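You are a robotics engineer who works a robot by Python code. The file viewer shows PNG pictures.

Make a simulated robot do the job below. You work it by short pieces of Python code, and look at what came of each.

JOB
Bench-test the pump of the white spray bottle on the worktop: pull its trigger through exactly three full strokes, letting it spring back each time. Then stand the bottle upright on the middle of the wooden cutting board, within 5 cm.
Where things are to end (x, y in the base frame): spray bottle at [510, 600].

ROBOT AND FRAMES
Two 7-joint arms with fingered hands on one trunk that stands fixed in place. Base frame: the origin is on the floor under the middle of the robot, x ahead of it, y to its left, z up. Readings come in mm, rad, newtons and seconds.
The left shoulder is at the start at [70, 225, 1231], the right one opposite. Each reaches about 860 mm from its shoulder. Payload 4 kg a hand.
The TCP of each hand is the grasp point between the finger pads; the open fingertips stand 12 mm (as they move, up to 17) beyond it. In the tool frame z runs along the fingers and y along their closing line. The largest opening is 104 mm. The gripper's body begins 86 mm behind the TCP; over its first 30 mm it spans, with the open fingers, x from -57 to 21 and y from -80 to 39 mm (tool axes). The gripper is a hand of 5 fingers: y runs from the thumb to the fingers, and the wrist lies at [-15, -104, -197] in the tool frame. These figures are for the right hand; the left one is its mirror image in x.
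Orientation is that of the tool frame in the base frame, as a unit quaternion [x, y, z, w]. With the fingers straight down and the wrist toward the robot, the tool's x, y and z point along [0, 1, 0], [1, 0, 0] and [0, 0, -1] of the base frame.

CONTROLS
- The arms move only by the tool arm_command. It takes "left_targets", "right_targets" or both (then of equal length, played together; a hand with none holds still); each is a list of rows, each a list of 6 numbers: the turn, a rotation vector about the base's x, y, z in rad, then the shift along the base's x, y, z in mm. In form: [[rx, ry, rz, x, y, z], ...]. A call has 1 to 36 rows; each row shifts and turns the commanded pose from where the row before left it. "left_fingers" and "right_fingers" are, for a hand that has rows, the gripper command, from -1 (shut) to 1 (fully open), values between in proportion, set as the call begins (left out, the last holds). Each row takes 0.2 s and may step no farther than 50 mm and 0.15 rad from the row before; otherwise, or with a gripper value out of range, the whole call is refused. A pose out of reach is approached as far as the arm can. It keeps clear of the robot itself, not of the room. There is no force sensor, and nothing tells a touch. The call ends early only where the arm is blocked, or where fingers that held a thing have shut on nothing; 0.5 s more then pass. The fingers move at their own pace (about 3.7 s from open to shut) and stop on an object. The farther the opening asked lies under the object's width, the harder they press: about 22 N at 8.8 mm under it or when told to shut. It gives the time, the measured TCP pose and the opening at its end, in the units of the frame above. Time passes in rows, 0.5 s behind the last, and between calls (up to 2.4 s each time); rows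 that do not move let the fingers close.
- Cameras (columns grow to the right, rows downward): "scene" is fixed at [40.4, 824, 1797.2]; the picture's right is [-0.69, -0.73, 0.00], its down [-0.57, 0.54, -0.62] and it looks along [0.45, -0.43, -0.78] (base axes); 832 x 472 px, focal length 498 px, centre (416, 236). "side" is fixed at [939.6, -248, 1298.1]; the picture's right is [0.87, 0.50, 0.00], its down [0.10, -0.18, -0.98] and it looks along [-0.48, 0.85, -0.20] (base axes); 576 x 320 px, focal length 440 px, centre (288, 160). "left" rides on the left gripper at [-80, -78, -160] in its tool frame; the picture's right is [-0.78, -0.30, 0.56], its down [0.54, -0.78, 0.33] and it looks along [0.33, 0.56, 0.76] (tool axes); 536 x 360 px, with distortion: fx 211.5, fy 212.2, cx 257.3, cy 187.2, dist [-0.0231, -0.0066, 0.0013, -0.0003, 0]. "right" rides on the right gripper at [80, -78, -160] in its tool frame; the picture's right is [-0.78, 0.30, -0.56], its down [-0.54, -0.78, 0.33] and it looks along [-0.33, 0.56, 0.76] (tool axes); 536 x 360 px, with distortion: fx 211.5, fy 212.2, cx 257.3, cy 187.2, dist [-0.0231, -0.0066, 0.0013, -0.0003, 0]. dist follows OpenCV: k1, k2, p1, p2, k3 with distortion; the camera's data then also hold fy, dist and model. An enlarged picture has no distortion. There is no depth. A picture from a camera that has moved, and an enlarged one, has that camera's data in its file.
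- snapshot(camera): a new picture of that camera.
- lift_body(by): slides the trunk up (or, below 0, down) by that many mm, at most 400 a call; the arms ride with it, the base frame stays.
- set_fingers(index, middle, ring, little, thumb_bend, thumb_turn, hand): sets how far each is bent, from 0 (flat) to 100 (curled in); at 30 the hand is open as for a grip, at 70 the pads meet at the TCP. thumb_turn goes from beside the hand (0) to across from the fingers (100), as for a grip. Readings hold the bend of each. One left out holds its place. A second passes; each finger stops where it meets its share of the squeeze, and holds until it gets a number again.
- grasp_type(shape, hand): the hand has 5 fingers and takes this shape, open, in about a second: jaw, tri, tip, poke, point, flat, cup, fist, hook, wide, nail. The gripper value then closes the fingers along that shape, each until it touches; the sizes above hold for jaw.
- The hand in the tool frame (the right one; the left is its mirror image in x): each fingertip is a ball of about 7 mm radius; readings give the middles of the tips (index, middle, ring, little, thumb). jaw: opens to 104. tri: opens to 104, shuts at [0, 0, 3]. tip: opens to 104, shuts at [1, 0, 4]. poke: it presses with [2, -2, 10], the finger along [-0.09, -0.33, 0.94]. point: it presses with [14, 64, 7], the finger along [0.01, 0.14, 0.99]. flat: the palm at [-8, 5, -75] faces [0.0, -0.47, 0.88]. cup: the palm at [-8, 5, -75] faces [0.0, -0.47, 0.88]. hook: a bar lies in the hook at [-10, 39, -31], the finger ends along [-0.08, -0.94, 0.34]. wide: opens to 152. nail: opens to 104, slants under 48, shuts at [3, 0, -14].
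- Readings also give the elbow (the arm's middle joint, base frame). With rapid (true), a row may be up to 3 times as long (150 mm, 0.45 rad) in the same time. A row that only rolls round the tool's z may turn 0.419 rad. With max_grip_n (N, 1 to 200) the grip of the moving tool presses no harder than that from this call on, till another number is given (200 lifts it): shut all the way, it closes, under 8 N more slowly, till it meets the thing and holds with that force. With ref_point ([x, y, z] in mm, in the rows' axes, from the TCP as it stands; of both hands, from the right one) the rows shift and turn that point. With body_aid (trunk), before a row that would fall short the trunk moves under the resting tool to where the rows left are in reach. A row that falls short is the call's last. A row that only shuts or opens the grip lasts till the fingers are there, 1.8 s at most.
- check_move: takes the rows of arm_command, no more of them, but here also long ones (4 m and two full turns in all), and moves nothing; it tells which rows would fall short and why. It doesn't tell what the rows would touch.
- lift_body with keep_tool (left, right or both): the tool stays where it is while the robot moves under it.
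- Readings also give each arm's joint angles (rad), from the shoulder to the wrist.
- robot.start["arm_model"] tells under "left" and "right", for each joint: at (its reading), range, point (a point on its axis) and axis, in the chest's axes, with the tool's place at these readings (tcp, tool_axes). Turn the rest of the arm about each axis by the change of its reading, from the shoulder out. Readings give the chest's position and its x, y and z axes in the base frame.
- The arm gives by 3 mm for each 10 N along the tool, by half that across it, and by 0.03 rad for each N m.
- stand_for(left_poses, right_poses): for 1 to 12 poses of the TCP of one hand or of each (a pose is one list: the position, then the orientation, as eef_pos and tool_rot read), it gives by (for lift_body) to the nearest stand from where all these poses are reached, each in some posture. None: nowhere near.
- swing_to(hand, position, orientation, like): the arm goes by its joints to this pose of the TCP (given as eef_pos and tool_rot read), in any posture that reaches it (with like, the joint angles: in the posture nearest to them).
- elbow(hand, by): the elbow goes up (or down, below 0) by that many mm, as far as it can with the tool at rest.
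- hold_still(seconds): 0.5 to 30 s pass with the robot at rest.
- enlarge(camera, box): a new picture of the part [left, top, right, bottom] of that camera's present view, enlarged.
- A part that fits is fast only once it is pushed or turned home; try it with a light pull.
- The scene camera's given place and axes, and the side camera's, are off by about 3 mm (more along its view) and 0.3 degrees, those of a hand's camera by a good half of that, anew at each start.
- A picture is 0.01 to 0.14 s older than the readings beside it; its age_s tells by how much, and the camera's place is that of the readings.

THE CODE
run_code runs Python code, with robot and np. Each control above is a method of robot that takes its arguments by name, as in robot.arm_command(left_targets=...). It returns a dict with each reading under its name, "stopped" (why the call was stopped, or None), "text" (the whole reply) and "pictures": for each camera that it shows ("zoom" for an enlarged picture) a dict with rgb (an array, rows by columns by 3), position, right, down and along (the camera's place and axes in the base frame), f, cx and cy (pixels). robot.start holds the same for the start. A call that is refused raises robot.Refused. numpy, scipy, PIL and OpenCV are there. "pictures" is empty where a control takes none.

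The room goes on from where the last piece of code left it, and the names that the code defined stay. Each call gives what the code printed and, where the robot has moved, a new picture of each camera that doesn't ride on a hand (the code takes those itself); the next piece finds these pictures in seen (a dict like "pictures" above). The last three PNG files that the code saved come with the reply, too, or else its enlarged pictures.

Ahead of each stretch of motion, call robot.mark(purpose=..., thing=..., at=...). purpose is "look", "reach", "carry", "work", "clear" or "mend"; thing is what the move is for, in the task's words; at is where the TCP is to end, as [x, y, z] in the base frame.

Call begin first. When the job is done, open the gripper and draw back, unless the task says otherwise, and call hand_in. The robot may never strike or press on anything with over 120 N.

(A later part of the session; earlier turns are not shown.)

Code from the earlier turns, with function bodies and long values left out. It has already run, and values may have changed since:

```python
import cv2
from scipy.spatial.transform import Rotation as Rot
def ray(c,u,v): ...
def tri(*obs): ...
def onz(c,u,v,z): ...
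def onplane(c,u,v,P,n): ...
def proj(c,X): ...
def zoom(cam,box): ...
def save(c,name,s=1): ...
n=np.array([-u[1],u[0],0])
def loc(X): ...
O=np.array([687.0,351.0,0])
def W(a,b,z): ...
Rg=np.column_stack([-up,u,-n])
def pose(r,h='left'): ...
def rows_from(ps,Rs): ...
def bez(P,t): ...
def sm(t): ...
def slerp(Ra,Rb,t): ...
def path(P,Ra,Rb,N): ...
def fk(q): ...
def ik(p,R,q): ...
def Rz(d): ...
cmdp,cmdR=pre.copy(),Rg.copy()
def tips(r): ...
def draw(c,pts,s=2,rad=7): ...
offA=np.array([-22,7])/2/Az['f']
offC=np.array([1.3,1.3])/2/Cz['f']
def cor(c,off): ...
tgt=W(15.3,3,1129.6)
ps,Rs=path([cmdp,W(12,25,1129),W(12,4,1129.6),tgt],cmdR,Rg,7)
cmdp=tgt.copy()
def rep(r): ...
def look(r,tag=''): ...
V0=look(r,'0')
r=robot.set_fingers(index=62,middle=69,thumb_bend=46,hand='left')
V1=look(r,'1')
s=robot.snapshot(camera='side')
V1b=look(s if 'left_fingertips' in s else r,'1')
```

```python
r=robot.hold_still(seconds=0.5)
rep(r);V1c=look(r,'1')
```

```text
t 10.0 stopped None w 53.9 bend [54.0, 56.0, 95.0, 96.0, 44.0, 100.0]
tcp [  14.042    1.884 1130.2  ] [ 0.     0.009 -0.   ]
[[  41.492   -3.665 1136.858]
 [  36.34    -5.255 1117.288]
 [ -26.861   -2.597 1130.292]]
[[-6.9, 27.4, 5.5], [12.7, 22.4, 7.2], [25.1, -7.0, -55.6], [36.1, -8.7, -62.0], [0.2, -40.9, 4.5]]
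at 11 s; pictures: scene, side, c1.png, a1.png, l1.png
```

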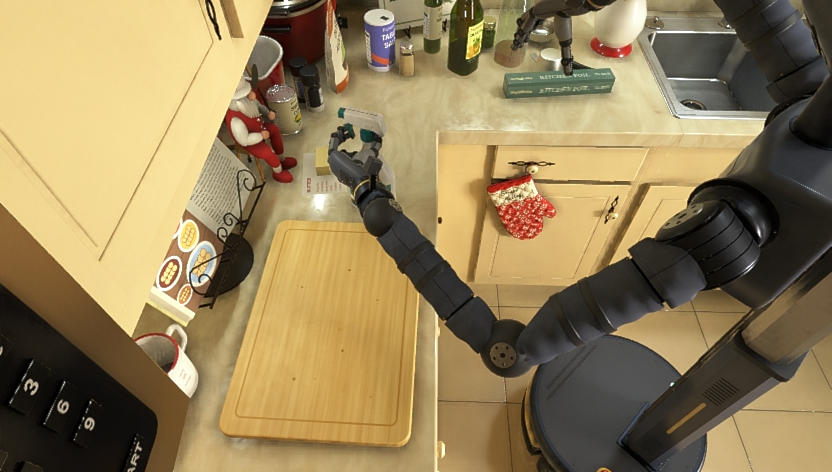

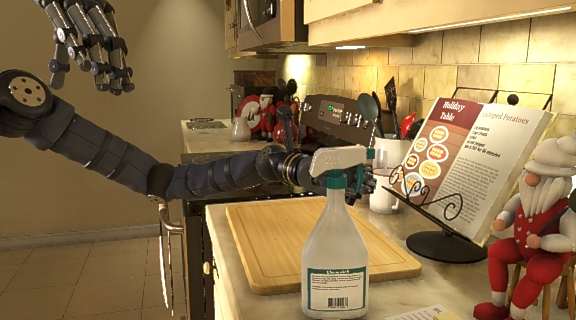

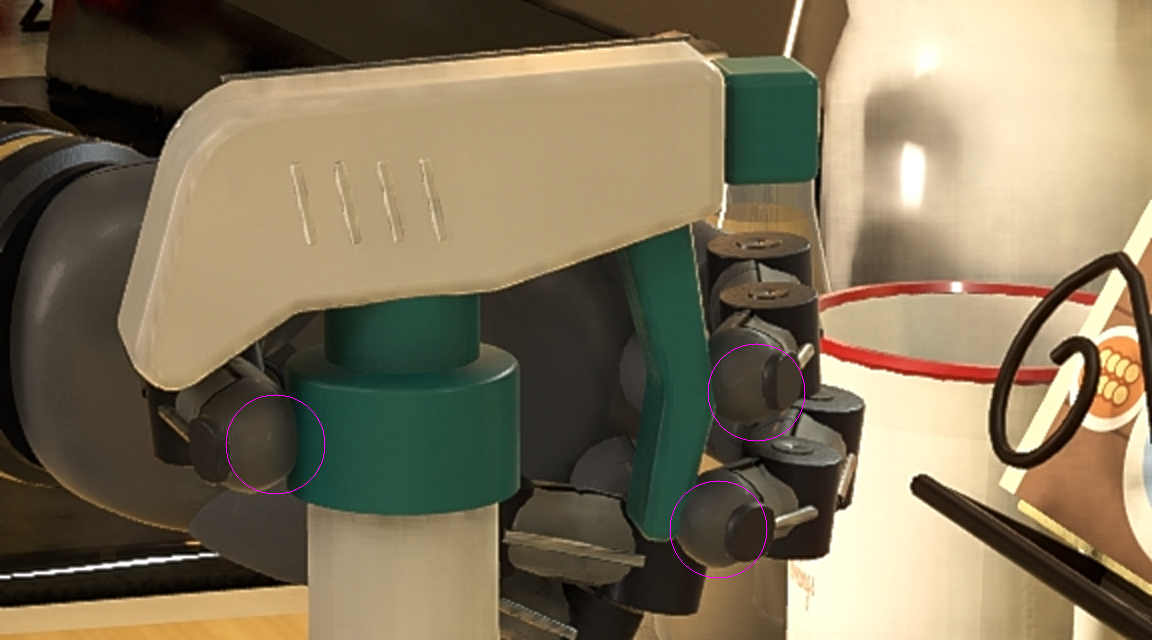

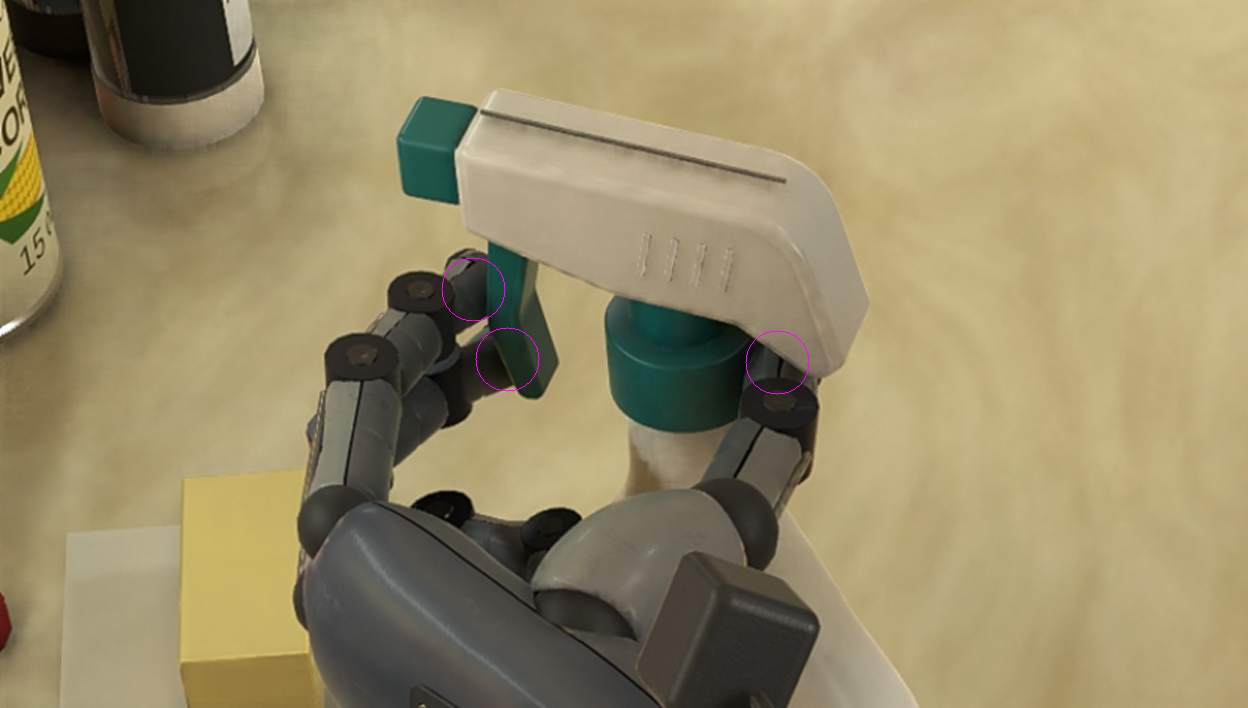

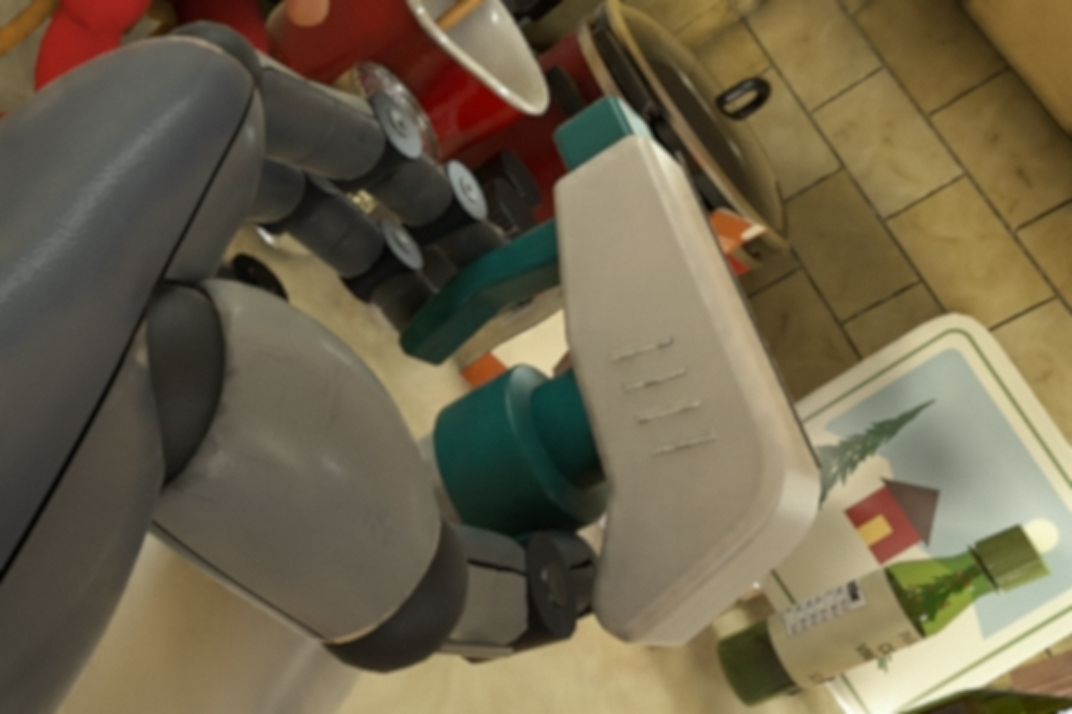

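```python
robot.snapshot(camera='side')
Cn=cor(zoom('side',[305,141,395,201]),offC)
def greenmask(c):
    im=np.array(c['rgb']).astype(np.uint8);im=cv2.resize(im,None,fx=2,fy=2,interpolation=cv2.INTER_CUBIC).astype(int)
    return ((im[...,1]-im[...,0])>14).astype(np.uint8)
def trig(c):
    m=cv2.morphologyEx(greenmask(c),cv2.MORPH_OPEN,np.ones((5,5),np.uint8));k,lab,stt,cen=cv2.connectedComponentsWithStats(m)
    ids=sorted(sorted(range(1,k),key=lambda i:-stt[i,4])[:3],key=lambda i:cen[i,0])
    col,tr,no=ids
    ys,xs=np.nonzero(lab==tr);w,v=np.linalg.eigh(np.cov(xs,ys));d=v[:,1]*np.sign(v[1,1])
    at=np.degrees(np.arctan2(-d[0],d[1]));h=cen[no]-cen[col];ah=np.degrees(np.arctan2(h[1],h[0]))
    return np.array([at-ah,ah,cen[col][0]/7,cen[col][1]/7])
T0=trig(V0[0])
for v in (V1[0],V1b[0],V1c[0],Cn): print('angle, tilt, collar dx, dy',trig(v)-T0)
save(Cn,'c.png',2);save(zoom('side',[270,125,420,320]),'b.png',2)
```

```text
angle, tilt, collar dx, dy [10.821  0.057 -1.156 -0.303]
angle, tilt, collar dx, dy [ 4.206 -0.901 -5.984 -0.989]
angle, tilt, collar dx, dy [ 5.47  -0.988 -6.742 -1.161]
angle, tilt, collar dx, dy [11.006 -0.256 -2.711 -0.703]
at 11 s; pictures: c.png, b.png
```

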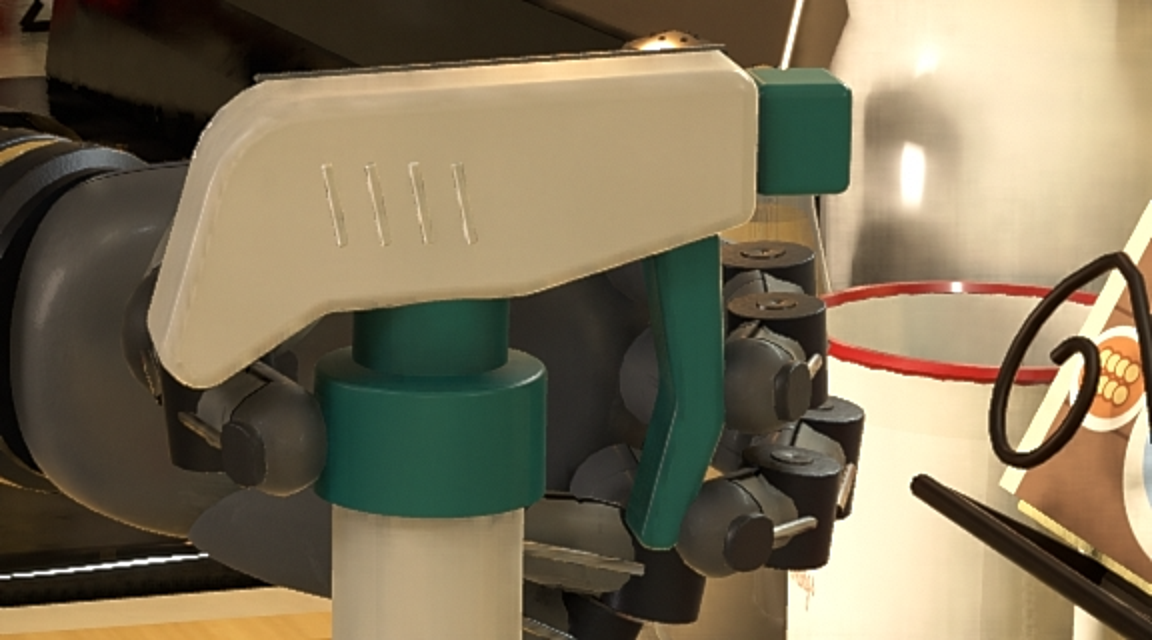

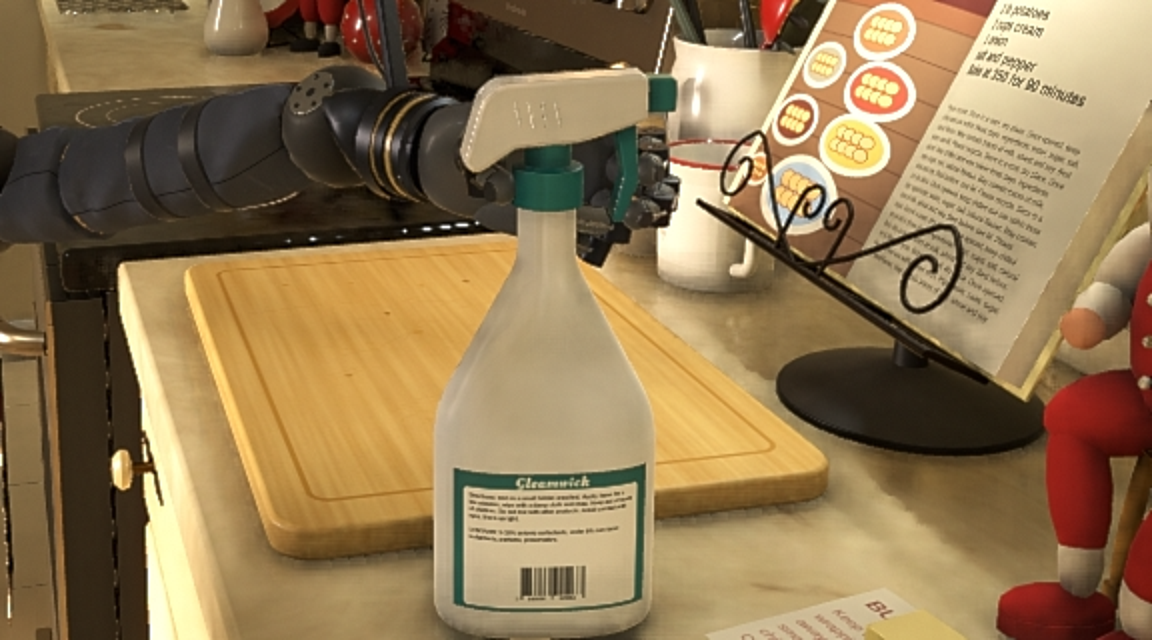

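```python
r=robot.set_fingers(index=68,middle=72,thumb_bend=62,hand='left')
rep(r)
def meas():
    robot.snapshot(camera='side');c=cor(zoom('side',[305,141,395,201]),offC)
    try: print('angle, tilt, collar dx, dy',trig(c)-T0)
    except Exception as e: print(e)
    return c
V2=look(r,'2');print(trig(V2[0])-T0)
Cn=meas()
```

```text
t 11.6 stopped None w 50.5 bend [52.0, 57.0, 95.0, 96.0, 44.0, 100.0]
tcp [  15.149    1.381 1128.9  ] [ 0.     0.009 -0.003]
[[  41.687   -4.736 1135.962]
 [  36.539   -6.42  1117.491]
 [ -22.767   -3.307 1128.767]]
[[-7.3, 26.5, 6.0], [11.2, 21.5, 7.8], [25.1, -7.0, -55.6], [36.1, -8.7, -62.0], [0.4, -37.9, 4.8]]
[16.675  0.247  0.123  0.187]
angle, tilt, collar dx, dy [16.729  0.217  0.132  0.205]
at 12 s; pictures: scene, side, c2.png, a2.png, l2.png
```

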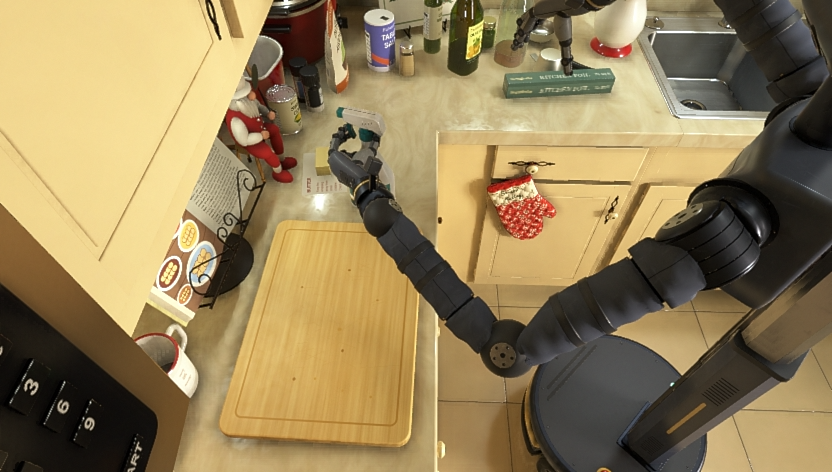

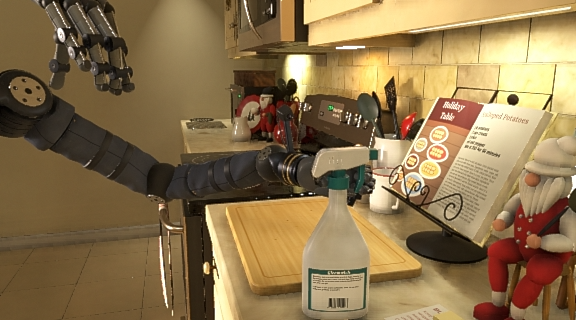

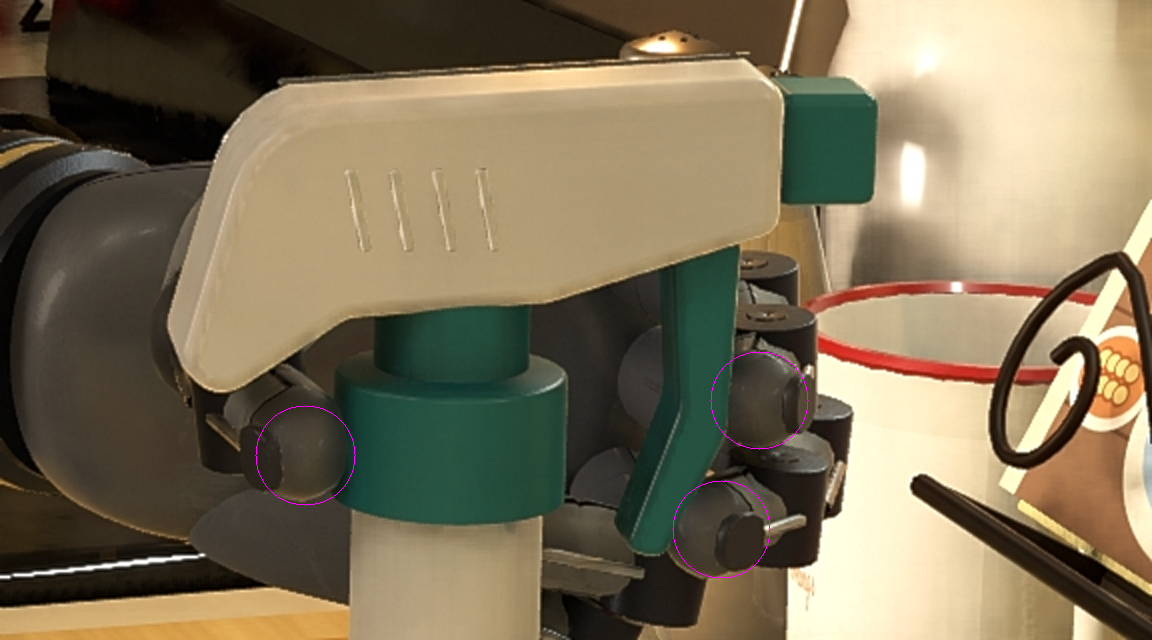

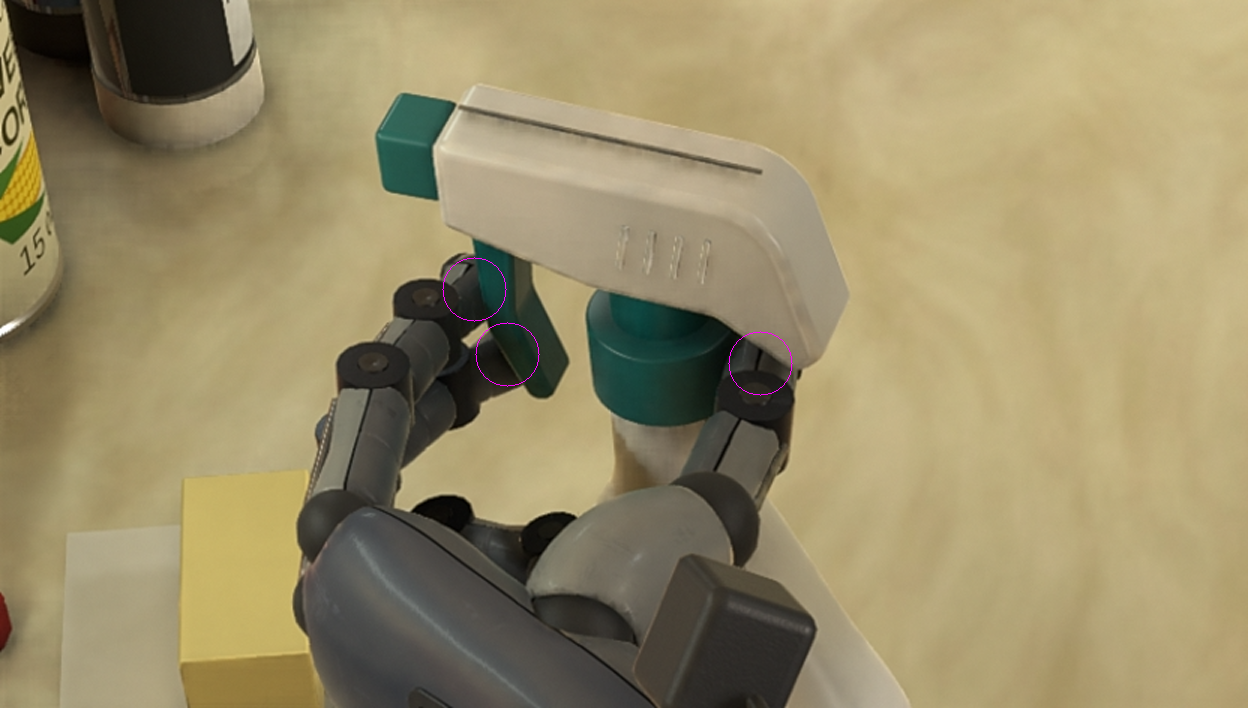

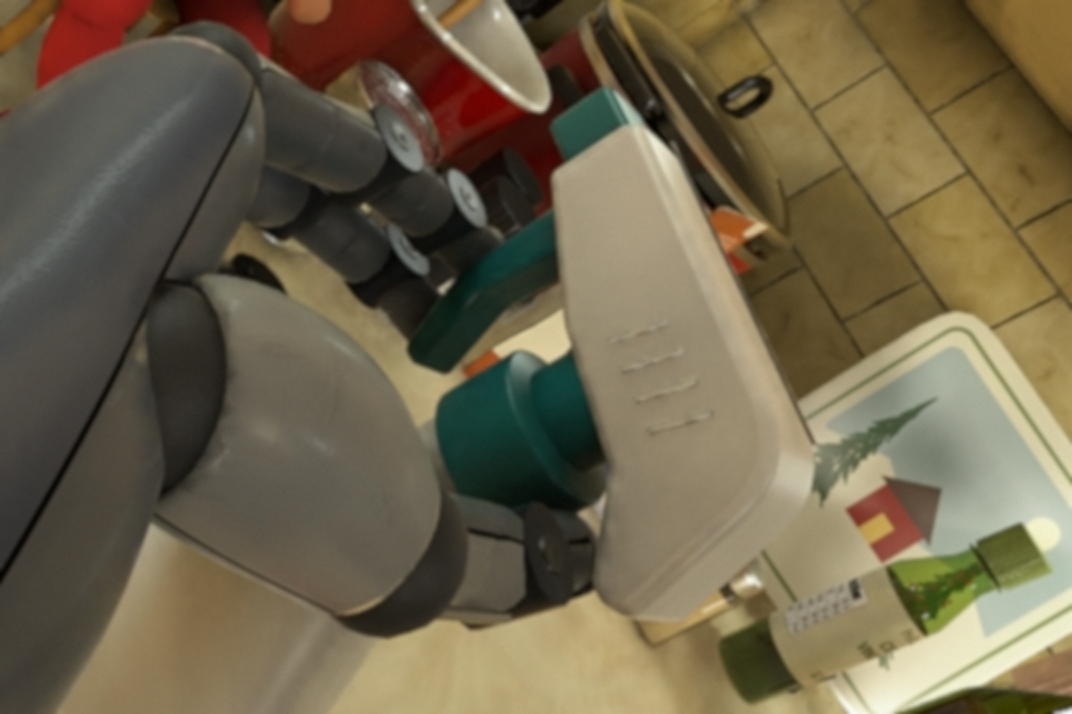

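```python
Cn=meas()
r=robot.set_fingers(index=72,middle=76,thumb_bend=68,hand='left')
rep(r);V3=look(r,'3');print(trig(V3[0])-T0)
Cn=meas()
```

```text
angle, tilt, collar dx, dy [16.667  0.235  0.115  0.206]
t 12.5 stopped None w 50.3 bend [54.0, 58.0, 95.0, 96.0, 44.0, 100.0]
tcp [  14.791    2.103 1130.5  ] [ 0.     0.009 -0.   ]
[[  39.546   -4.548 1137.772]
 [  33.594   -5.838 1118.31 ]
 [ -25.312   -1.678 1130.389]]
[[-7.5, 24.7, 6.6], [12.0, 18.9, 8.0], [25.1, -7.0, -55.6], [36.1, -8.7, -62.0], [0.4, -40.1, 3.8]]
[17.375 -0.151 -1.854 -0.103]
angle, tilt, collar dx, dy [17.333 -0.161 -1.858 -0.11 ]
at 13 s; pictures: scene, side, c3.png, a3.png, l3.png
```

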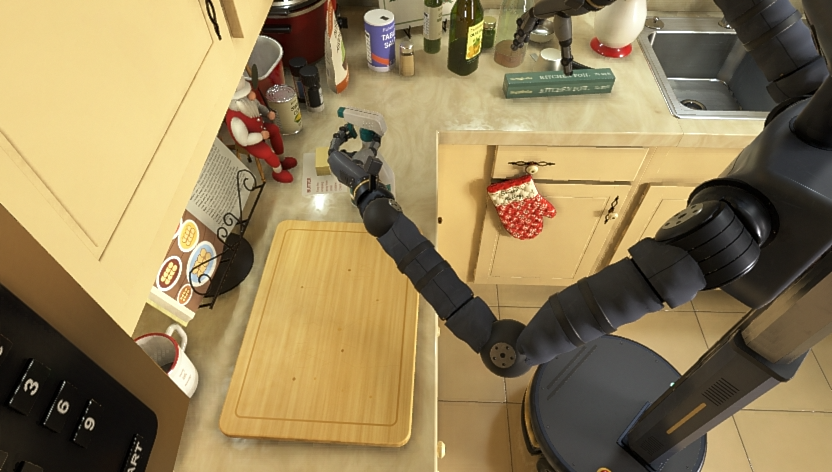

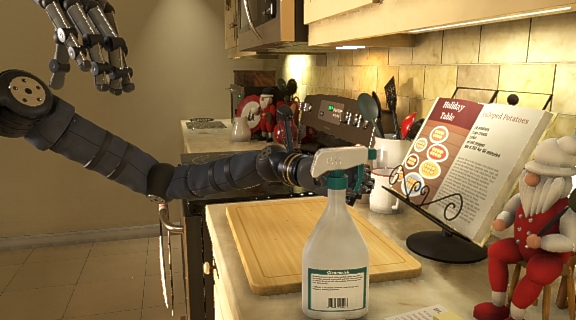

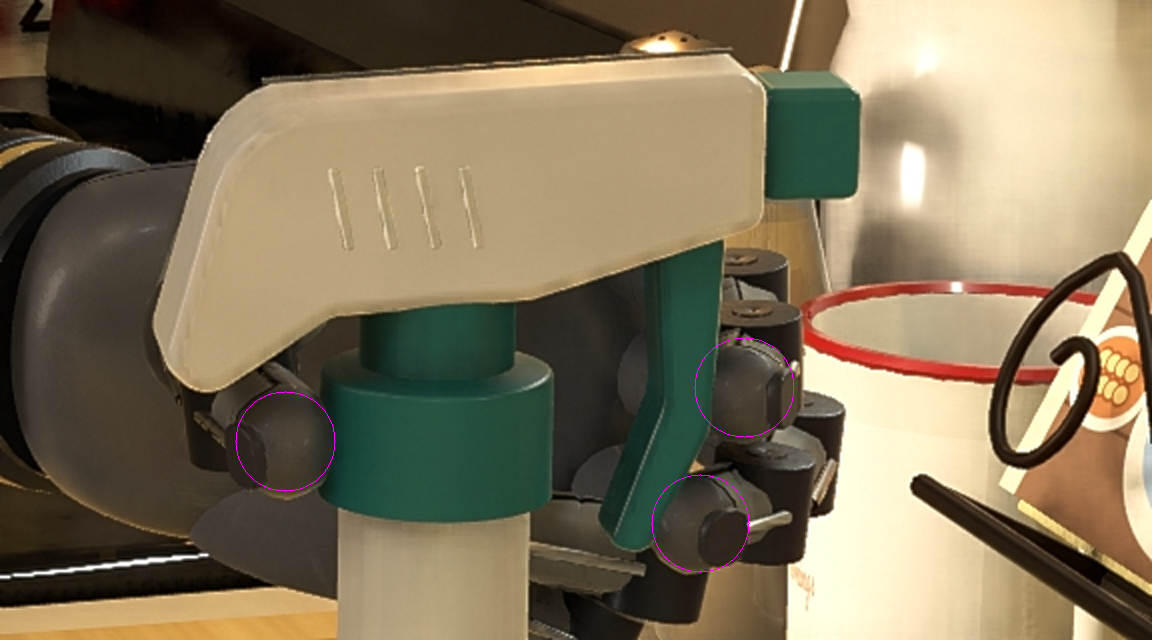

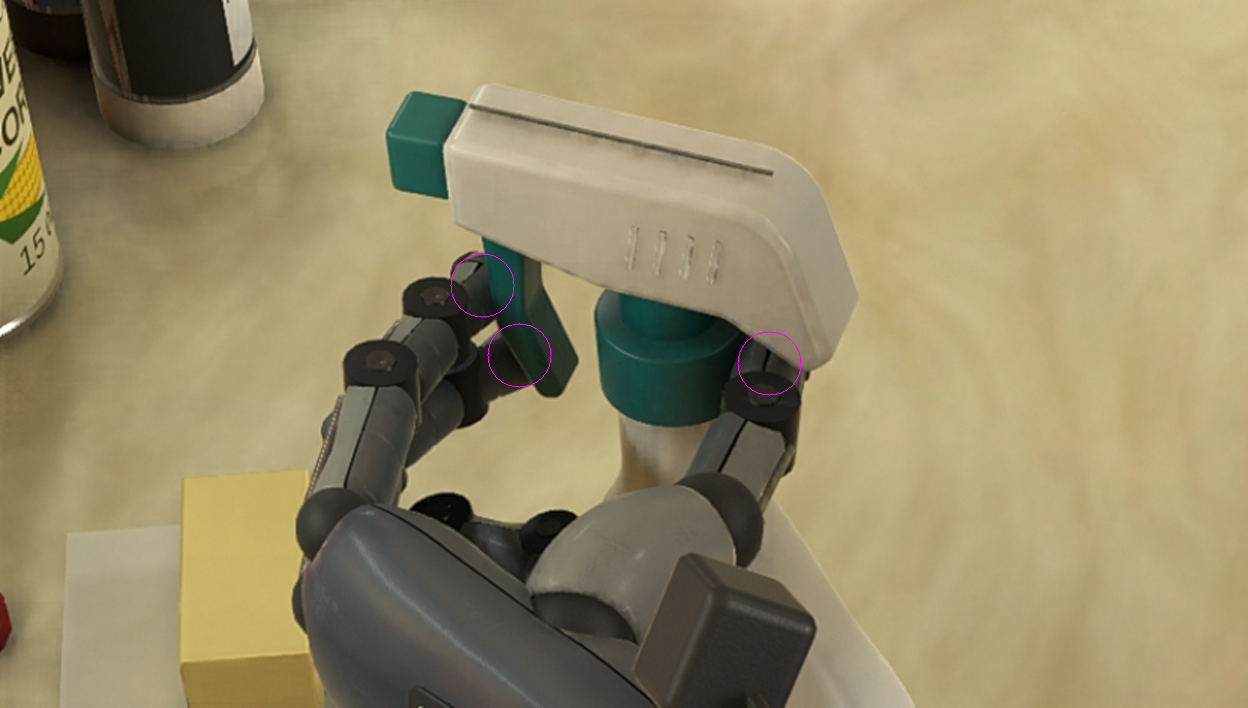

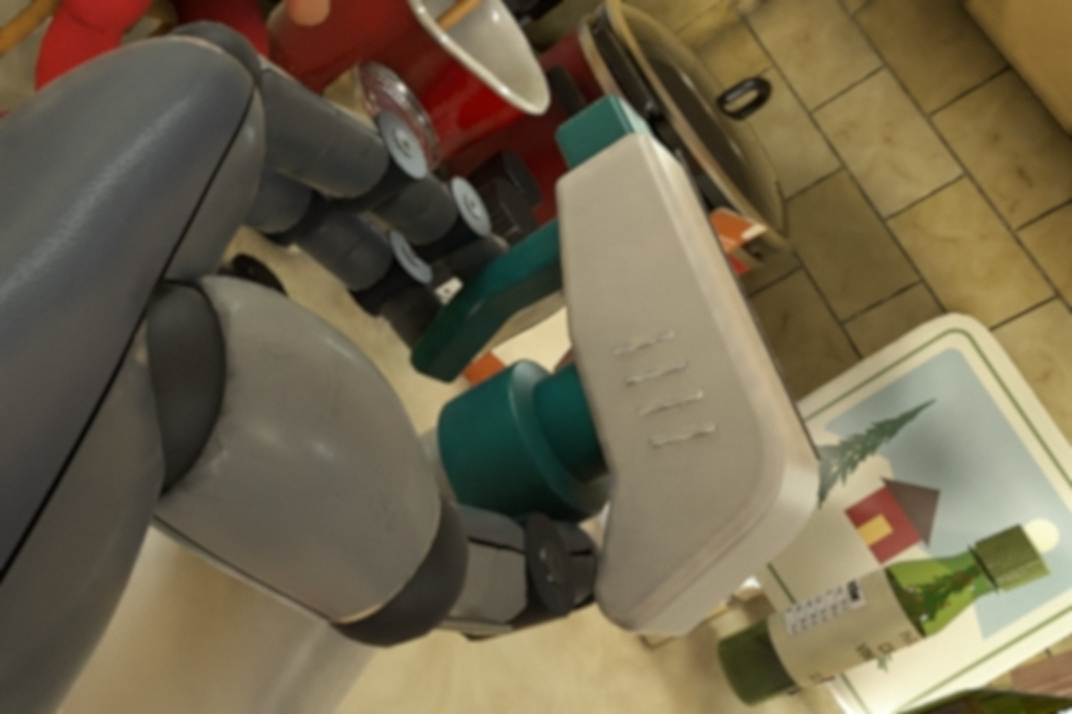

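```python
def trig2(c,verbose=False):
    im=cv2.resize(np.array(c['rgb']).astype(np.uint8),None,fx=2,fy=2,interpolation=cv2.INTER_CUBIC).astype(float)
    g=cv2.GaussianBlur((im[...,1]-im[...,0])/(im[...,1]+im[...,0]+10),(0,0),1.2)
    m=cv2.morphologyEx((g>0.14).astype(np.uint8),cv2.MORPH_CLOSE,np.ones((5,5),np.uint8))
    k,lab,stt,cen=cv2.connectedComponentsWithStats(m)
    col,tr,no=sorted(sorted(range(1,k),key=lambda i:-stt[i,4])[:3],key=lambda i:cen[i,0])
    P=lambda x,y,o:loc(onplane(c,x/2,y/2,O+o*n,n))[[0,2]]
    pc=P(*cen[col],-4);pn=P(*cen[no],-4);h=pn-pc;ah=np.arctan2(h[1],h[0])
    y0,H=stt[tr,1],stt[tr,3]
    E=np.array([P(np.nonzero(lab[y]==tr)[0].min(),y,4) for y in range(y0+35,y0+H-42)])
    return pc,ah,E,np.linalg.norm(h)
pc0,ah0,E0,_=trig2(V0[0])
def rel(c):
    pc,ah,E,L=trig2(c);a=ah0-ah;Rm=np.array([[np.cos(a),-np.sin(a)],[np.sin(a),np.cos(a)]])
    E=(E-pc)@Rm.T+pc0
    hi=E[(E[:,1]>1140)&(E[:,1]<1152)];lo=E[(E[:,1]>1119)&(E[:,1]<1130)]
    f1=np.polyfit(hi[:,1]-1146,hi[:,0],1);f2=np.polyfit(lo[:,1]-1124,lo[:,0],1)
    return np.array([np.degrees(np.arctan(f1[0])),np.degrees(np.arctan(f2[0])),f1[1],f2[1],L])
r0=rel(V0[0]);print(r0)
for v in (V1[0],V1b[0],V1c[0],V2[0],V3[0],Cn,meas()): print(rel(v)-r0)
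```

```text
[-21.363   2.027  34.913  36.873  65.397]
angle, tilt, collar dx, dy [17.278 -0.083 -1.863 -0.112]
[ 7.092 11.05  -3.745 -7.25  -0.284]
[ 4.511  5.155 -1.813 -3.571 -0.362]
[ 7.892  6.601 -1.92  -4.311 -0.306]
[ 14.491  16.087  -5.59  -11.113  -0.173]
[ 14.629  16.738  -5.475 -11.592  -0.219]
[ 13.929  16.468  -5.428 -11.569  -0.219]
[ 15.089  16.535  -5.535 -11.577  -0.228]
at 13 s; pictures: 063_zoom.png
```

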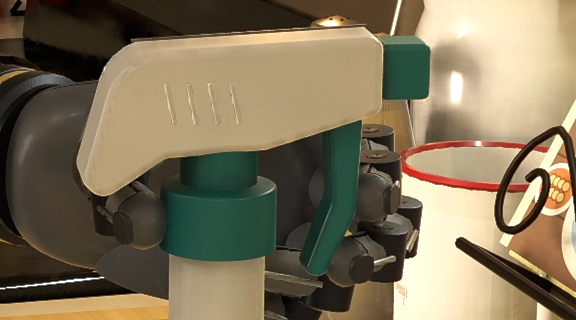

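```python
r=robot.set_fingers(middle=90,thumb_bend=85,hand='left')
rep(r);V4=look(r,'4');print(trig(V4[0])-T0,rel(V4[0])-r0)
print(rel(meas())-r0)
```

```text
t 13.4 stopped None w 49.7 bend [56.0, 60.0, 95.0, 96.0, 45.0, 100.0]
tcp [  14.625    2.215 1130.9  ] [ 0.     0.009 -0.   ]
[[  37.379   -4.335 1138.088]
 [  31.028   -5.125 1118.632]
 [ -27.089   -0.457 1129.308]]
[[-7.4, 22.7, 6.5], [12.1, 16.5, 7.4], [25.1, -7.0, -55.6], [36.1, -8.7, -62.0], [1.9, -41.7, 2.7]]
[17.143 -0.363 -3.893 -0.511] [ 17.04   16.468  -5.719 -11.898  -0.316]
angle, tilt, collar dx, dy [17.181 -0.368 -3.896 -0.523]
[ 16.371  16.537  -5.781 -11.901  -0.33 ]
at 13 s; pictures: scene, side, c4.png, a4.png, l4.png
```

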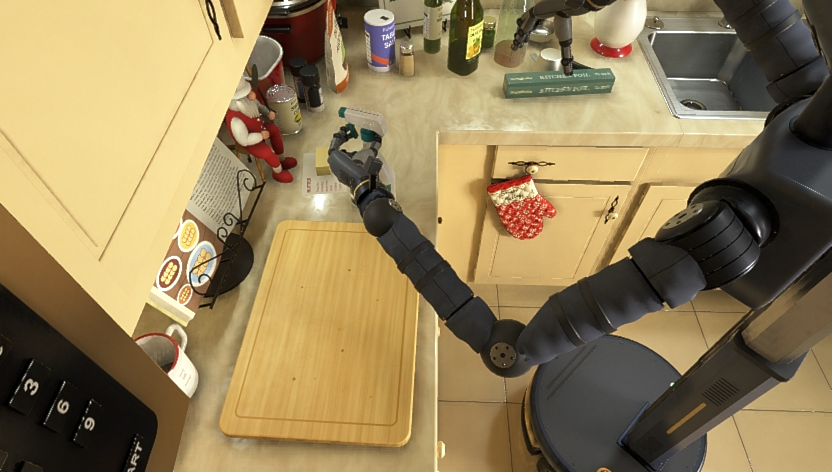

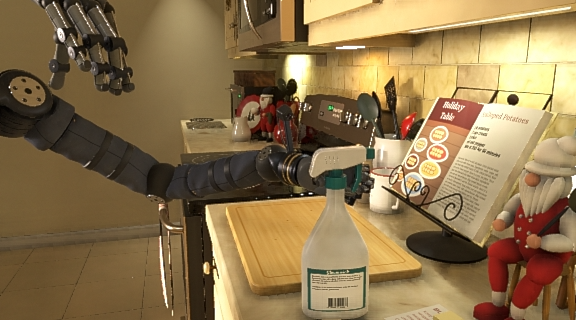

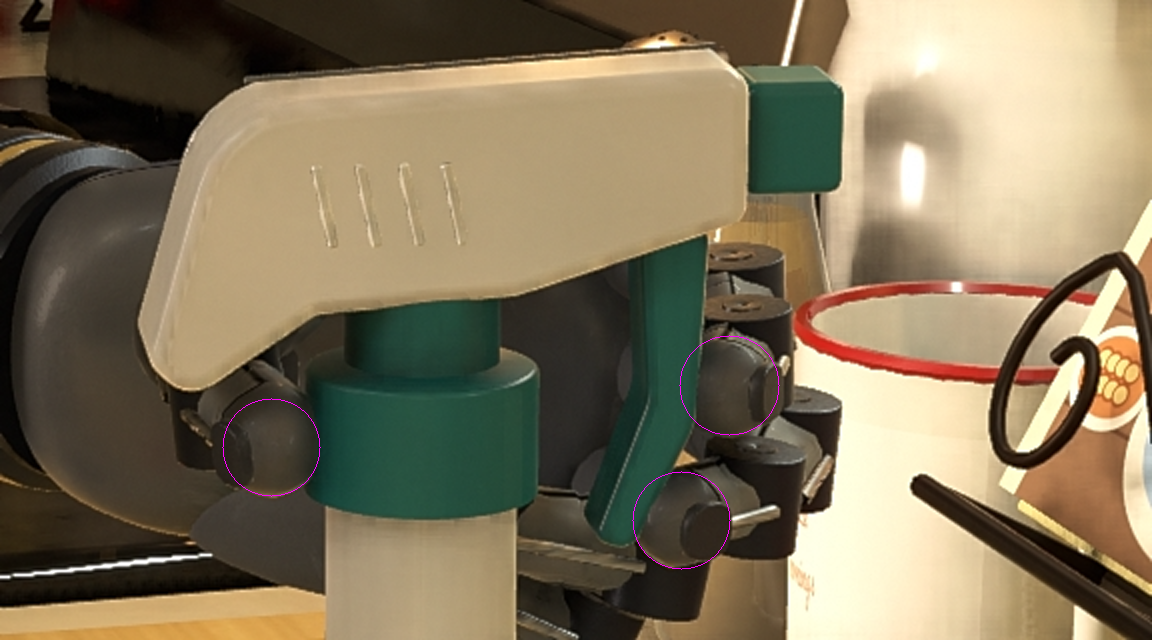

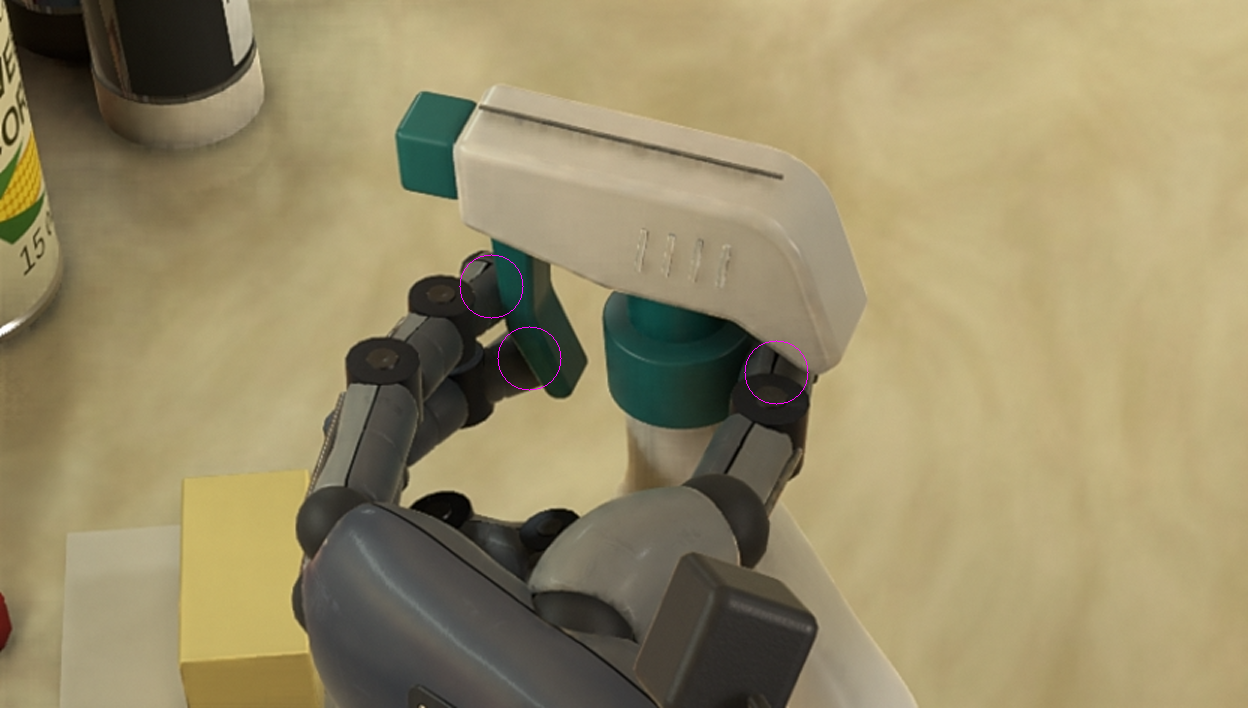

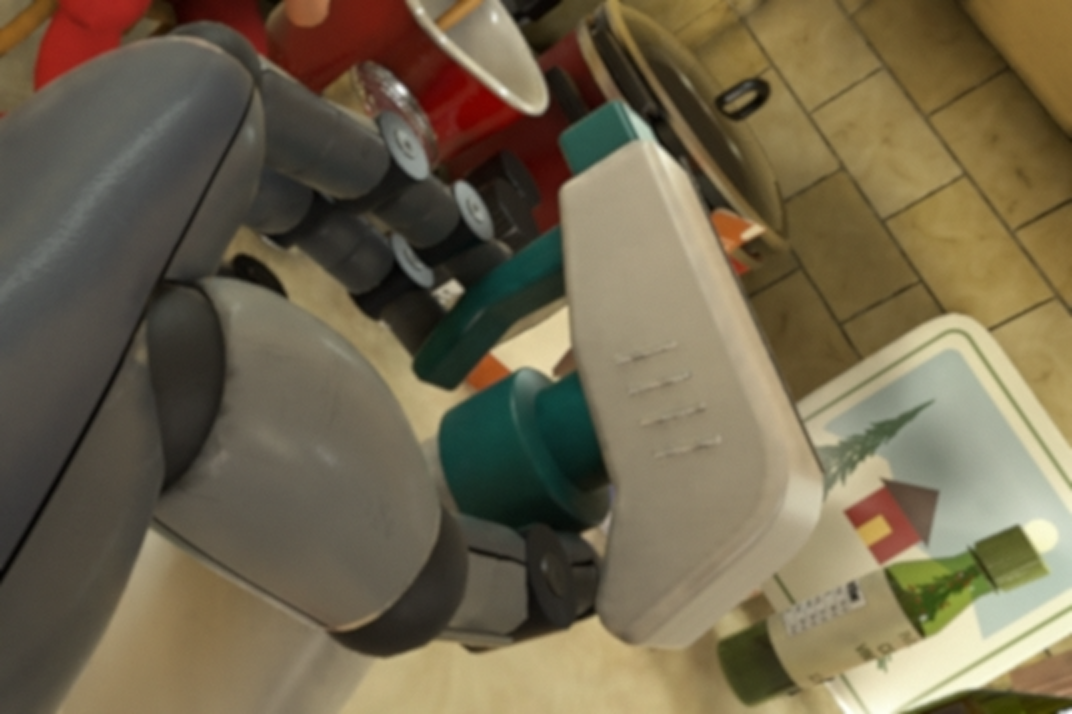

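```python
r=robot.set_fingers(index=44,hand='left')
rep(r);V5=look(r,'5');print(trig(V5[0])-T0,rel(V5[0])-r0)
print(rel(meas())-r0)
```

```text
t 14.3 stopped None w 62.4 bend [44.0, 58.0, 95.0, 96.0, 47.0, 100.0]
tcp [  14.736    2.02  1130.6  ] [ 0.003  0.005 -0.002]
[[  53.646   -4.183 1138.166]
 [  33.192   -4.651 1118.518]
 [ -22.669   -0.716 1130.586]]
[[-7.7, 38.9, 6.1], [12.0, 18.5, 6.7], [25.1, -7.0, -55.6], [36.1, -8.7, -62.0], [0.1, -37.4, 2.8]]
[17.705  0.374 -0.458 -0.128] [ 17.944  17.389  -5.884 -11.843  -0.281]
angle, tilt, collar dx, dy [17.703  0.356 -0.454 -0.128]
[ 18.244  17.267  -5.855 -11.853  -0.286]
at 14 s; pictures: scene, side, c5.png, a5.png, l5.png
```

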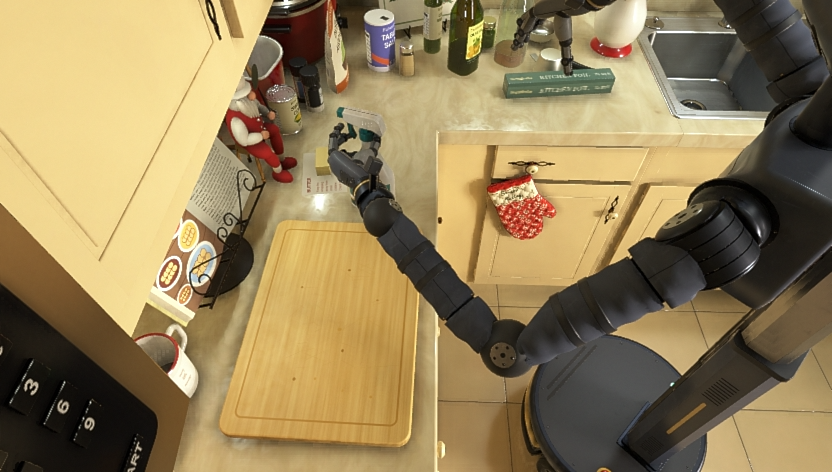

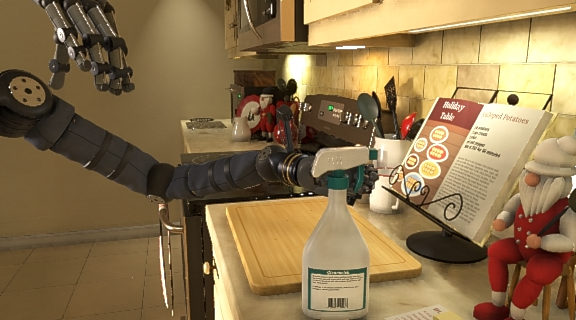

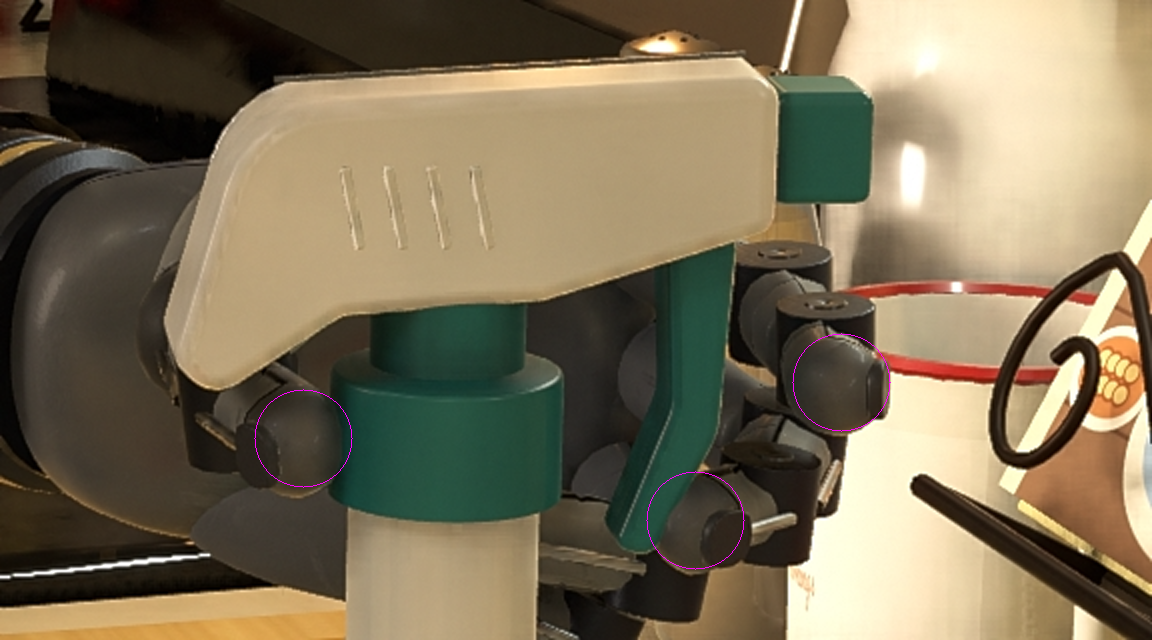

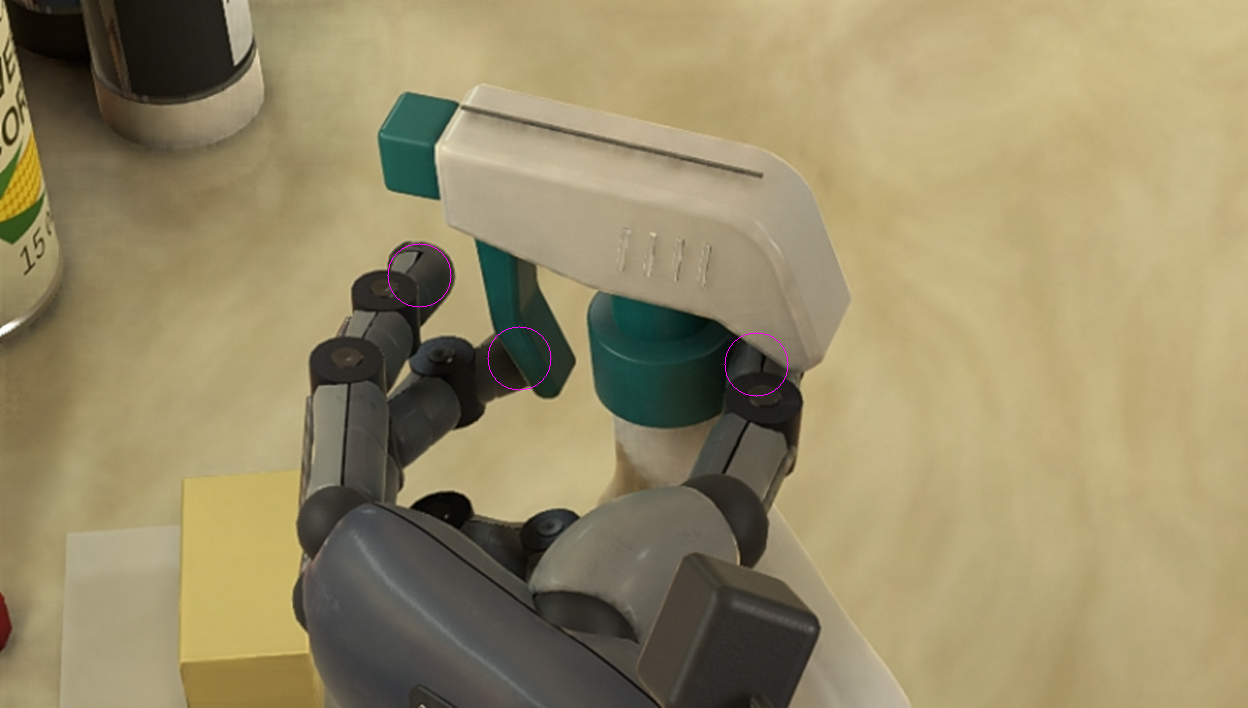

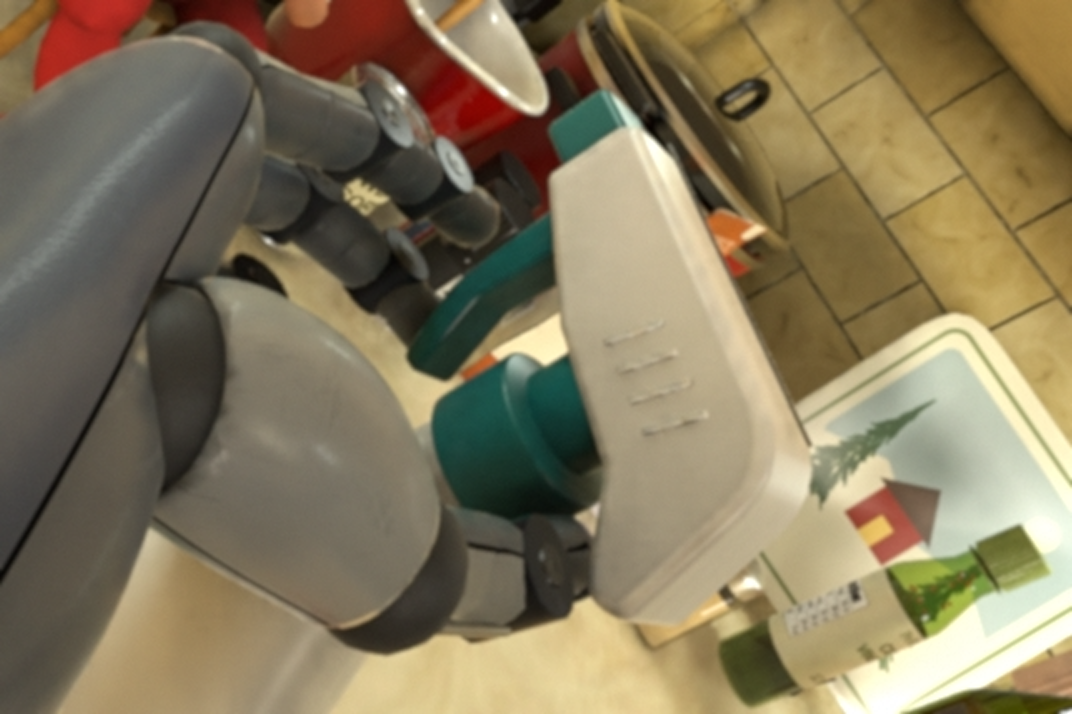

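```python
r=robot.set_fingers(middle=80,thumb_bend=70,hand='left')
rep(r);V6=look(r,'6');print(trig(V6[0])-T0,rel(V6[0])-r0)
print(rel(meas())-r0)
```

```text
t 15.2 stopped None w 59.3 bend [45.0, 58.0, 95.0, 96.0, 45.0, 100.0]
tcp [  14.236    1.995 1130.3  ] [ 0.005  0.009 -0.002]
[[  53.157   -4.263 1137.765]
 [  33.659   -5.54  1117.543]
 [ -21.273   -1.922 1130.331]]
[[-7.7, 38.9, 6.1], [12.6, 19.5, 7.6], [25.1, -7.0, -55.6], [36.1, -8.7, -62.0], [0.1, -35.5, 4.0]]
[20.077  0.616  1.169  0.042] [ 20.962  20.131  -6.555 -13.479  -0.224]
angle, tilt, collar dx, dy [19.697  0.97   1.181  0.045]
[ 21.573  20.095  -6.548 -13.491  -0.222]
at 15 s; pictures: scene, side, c6.png, a6.png, l6.png
```

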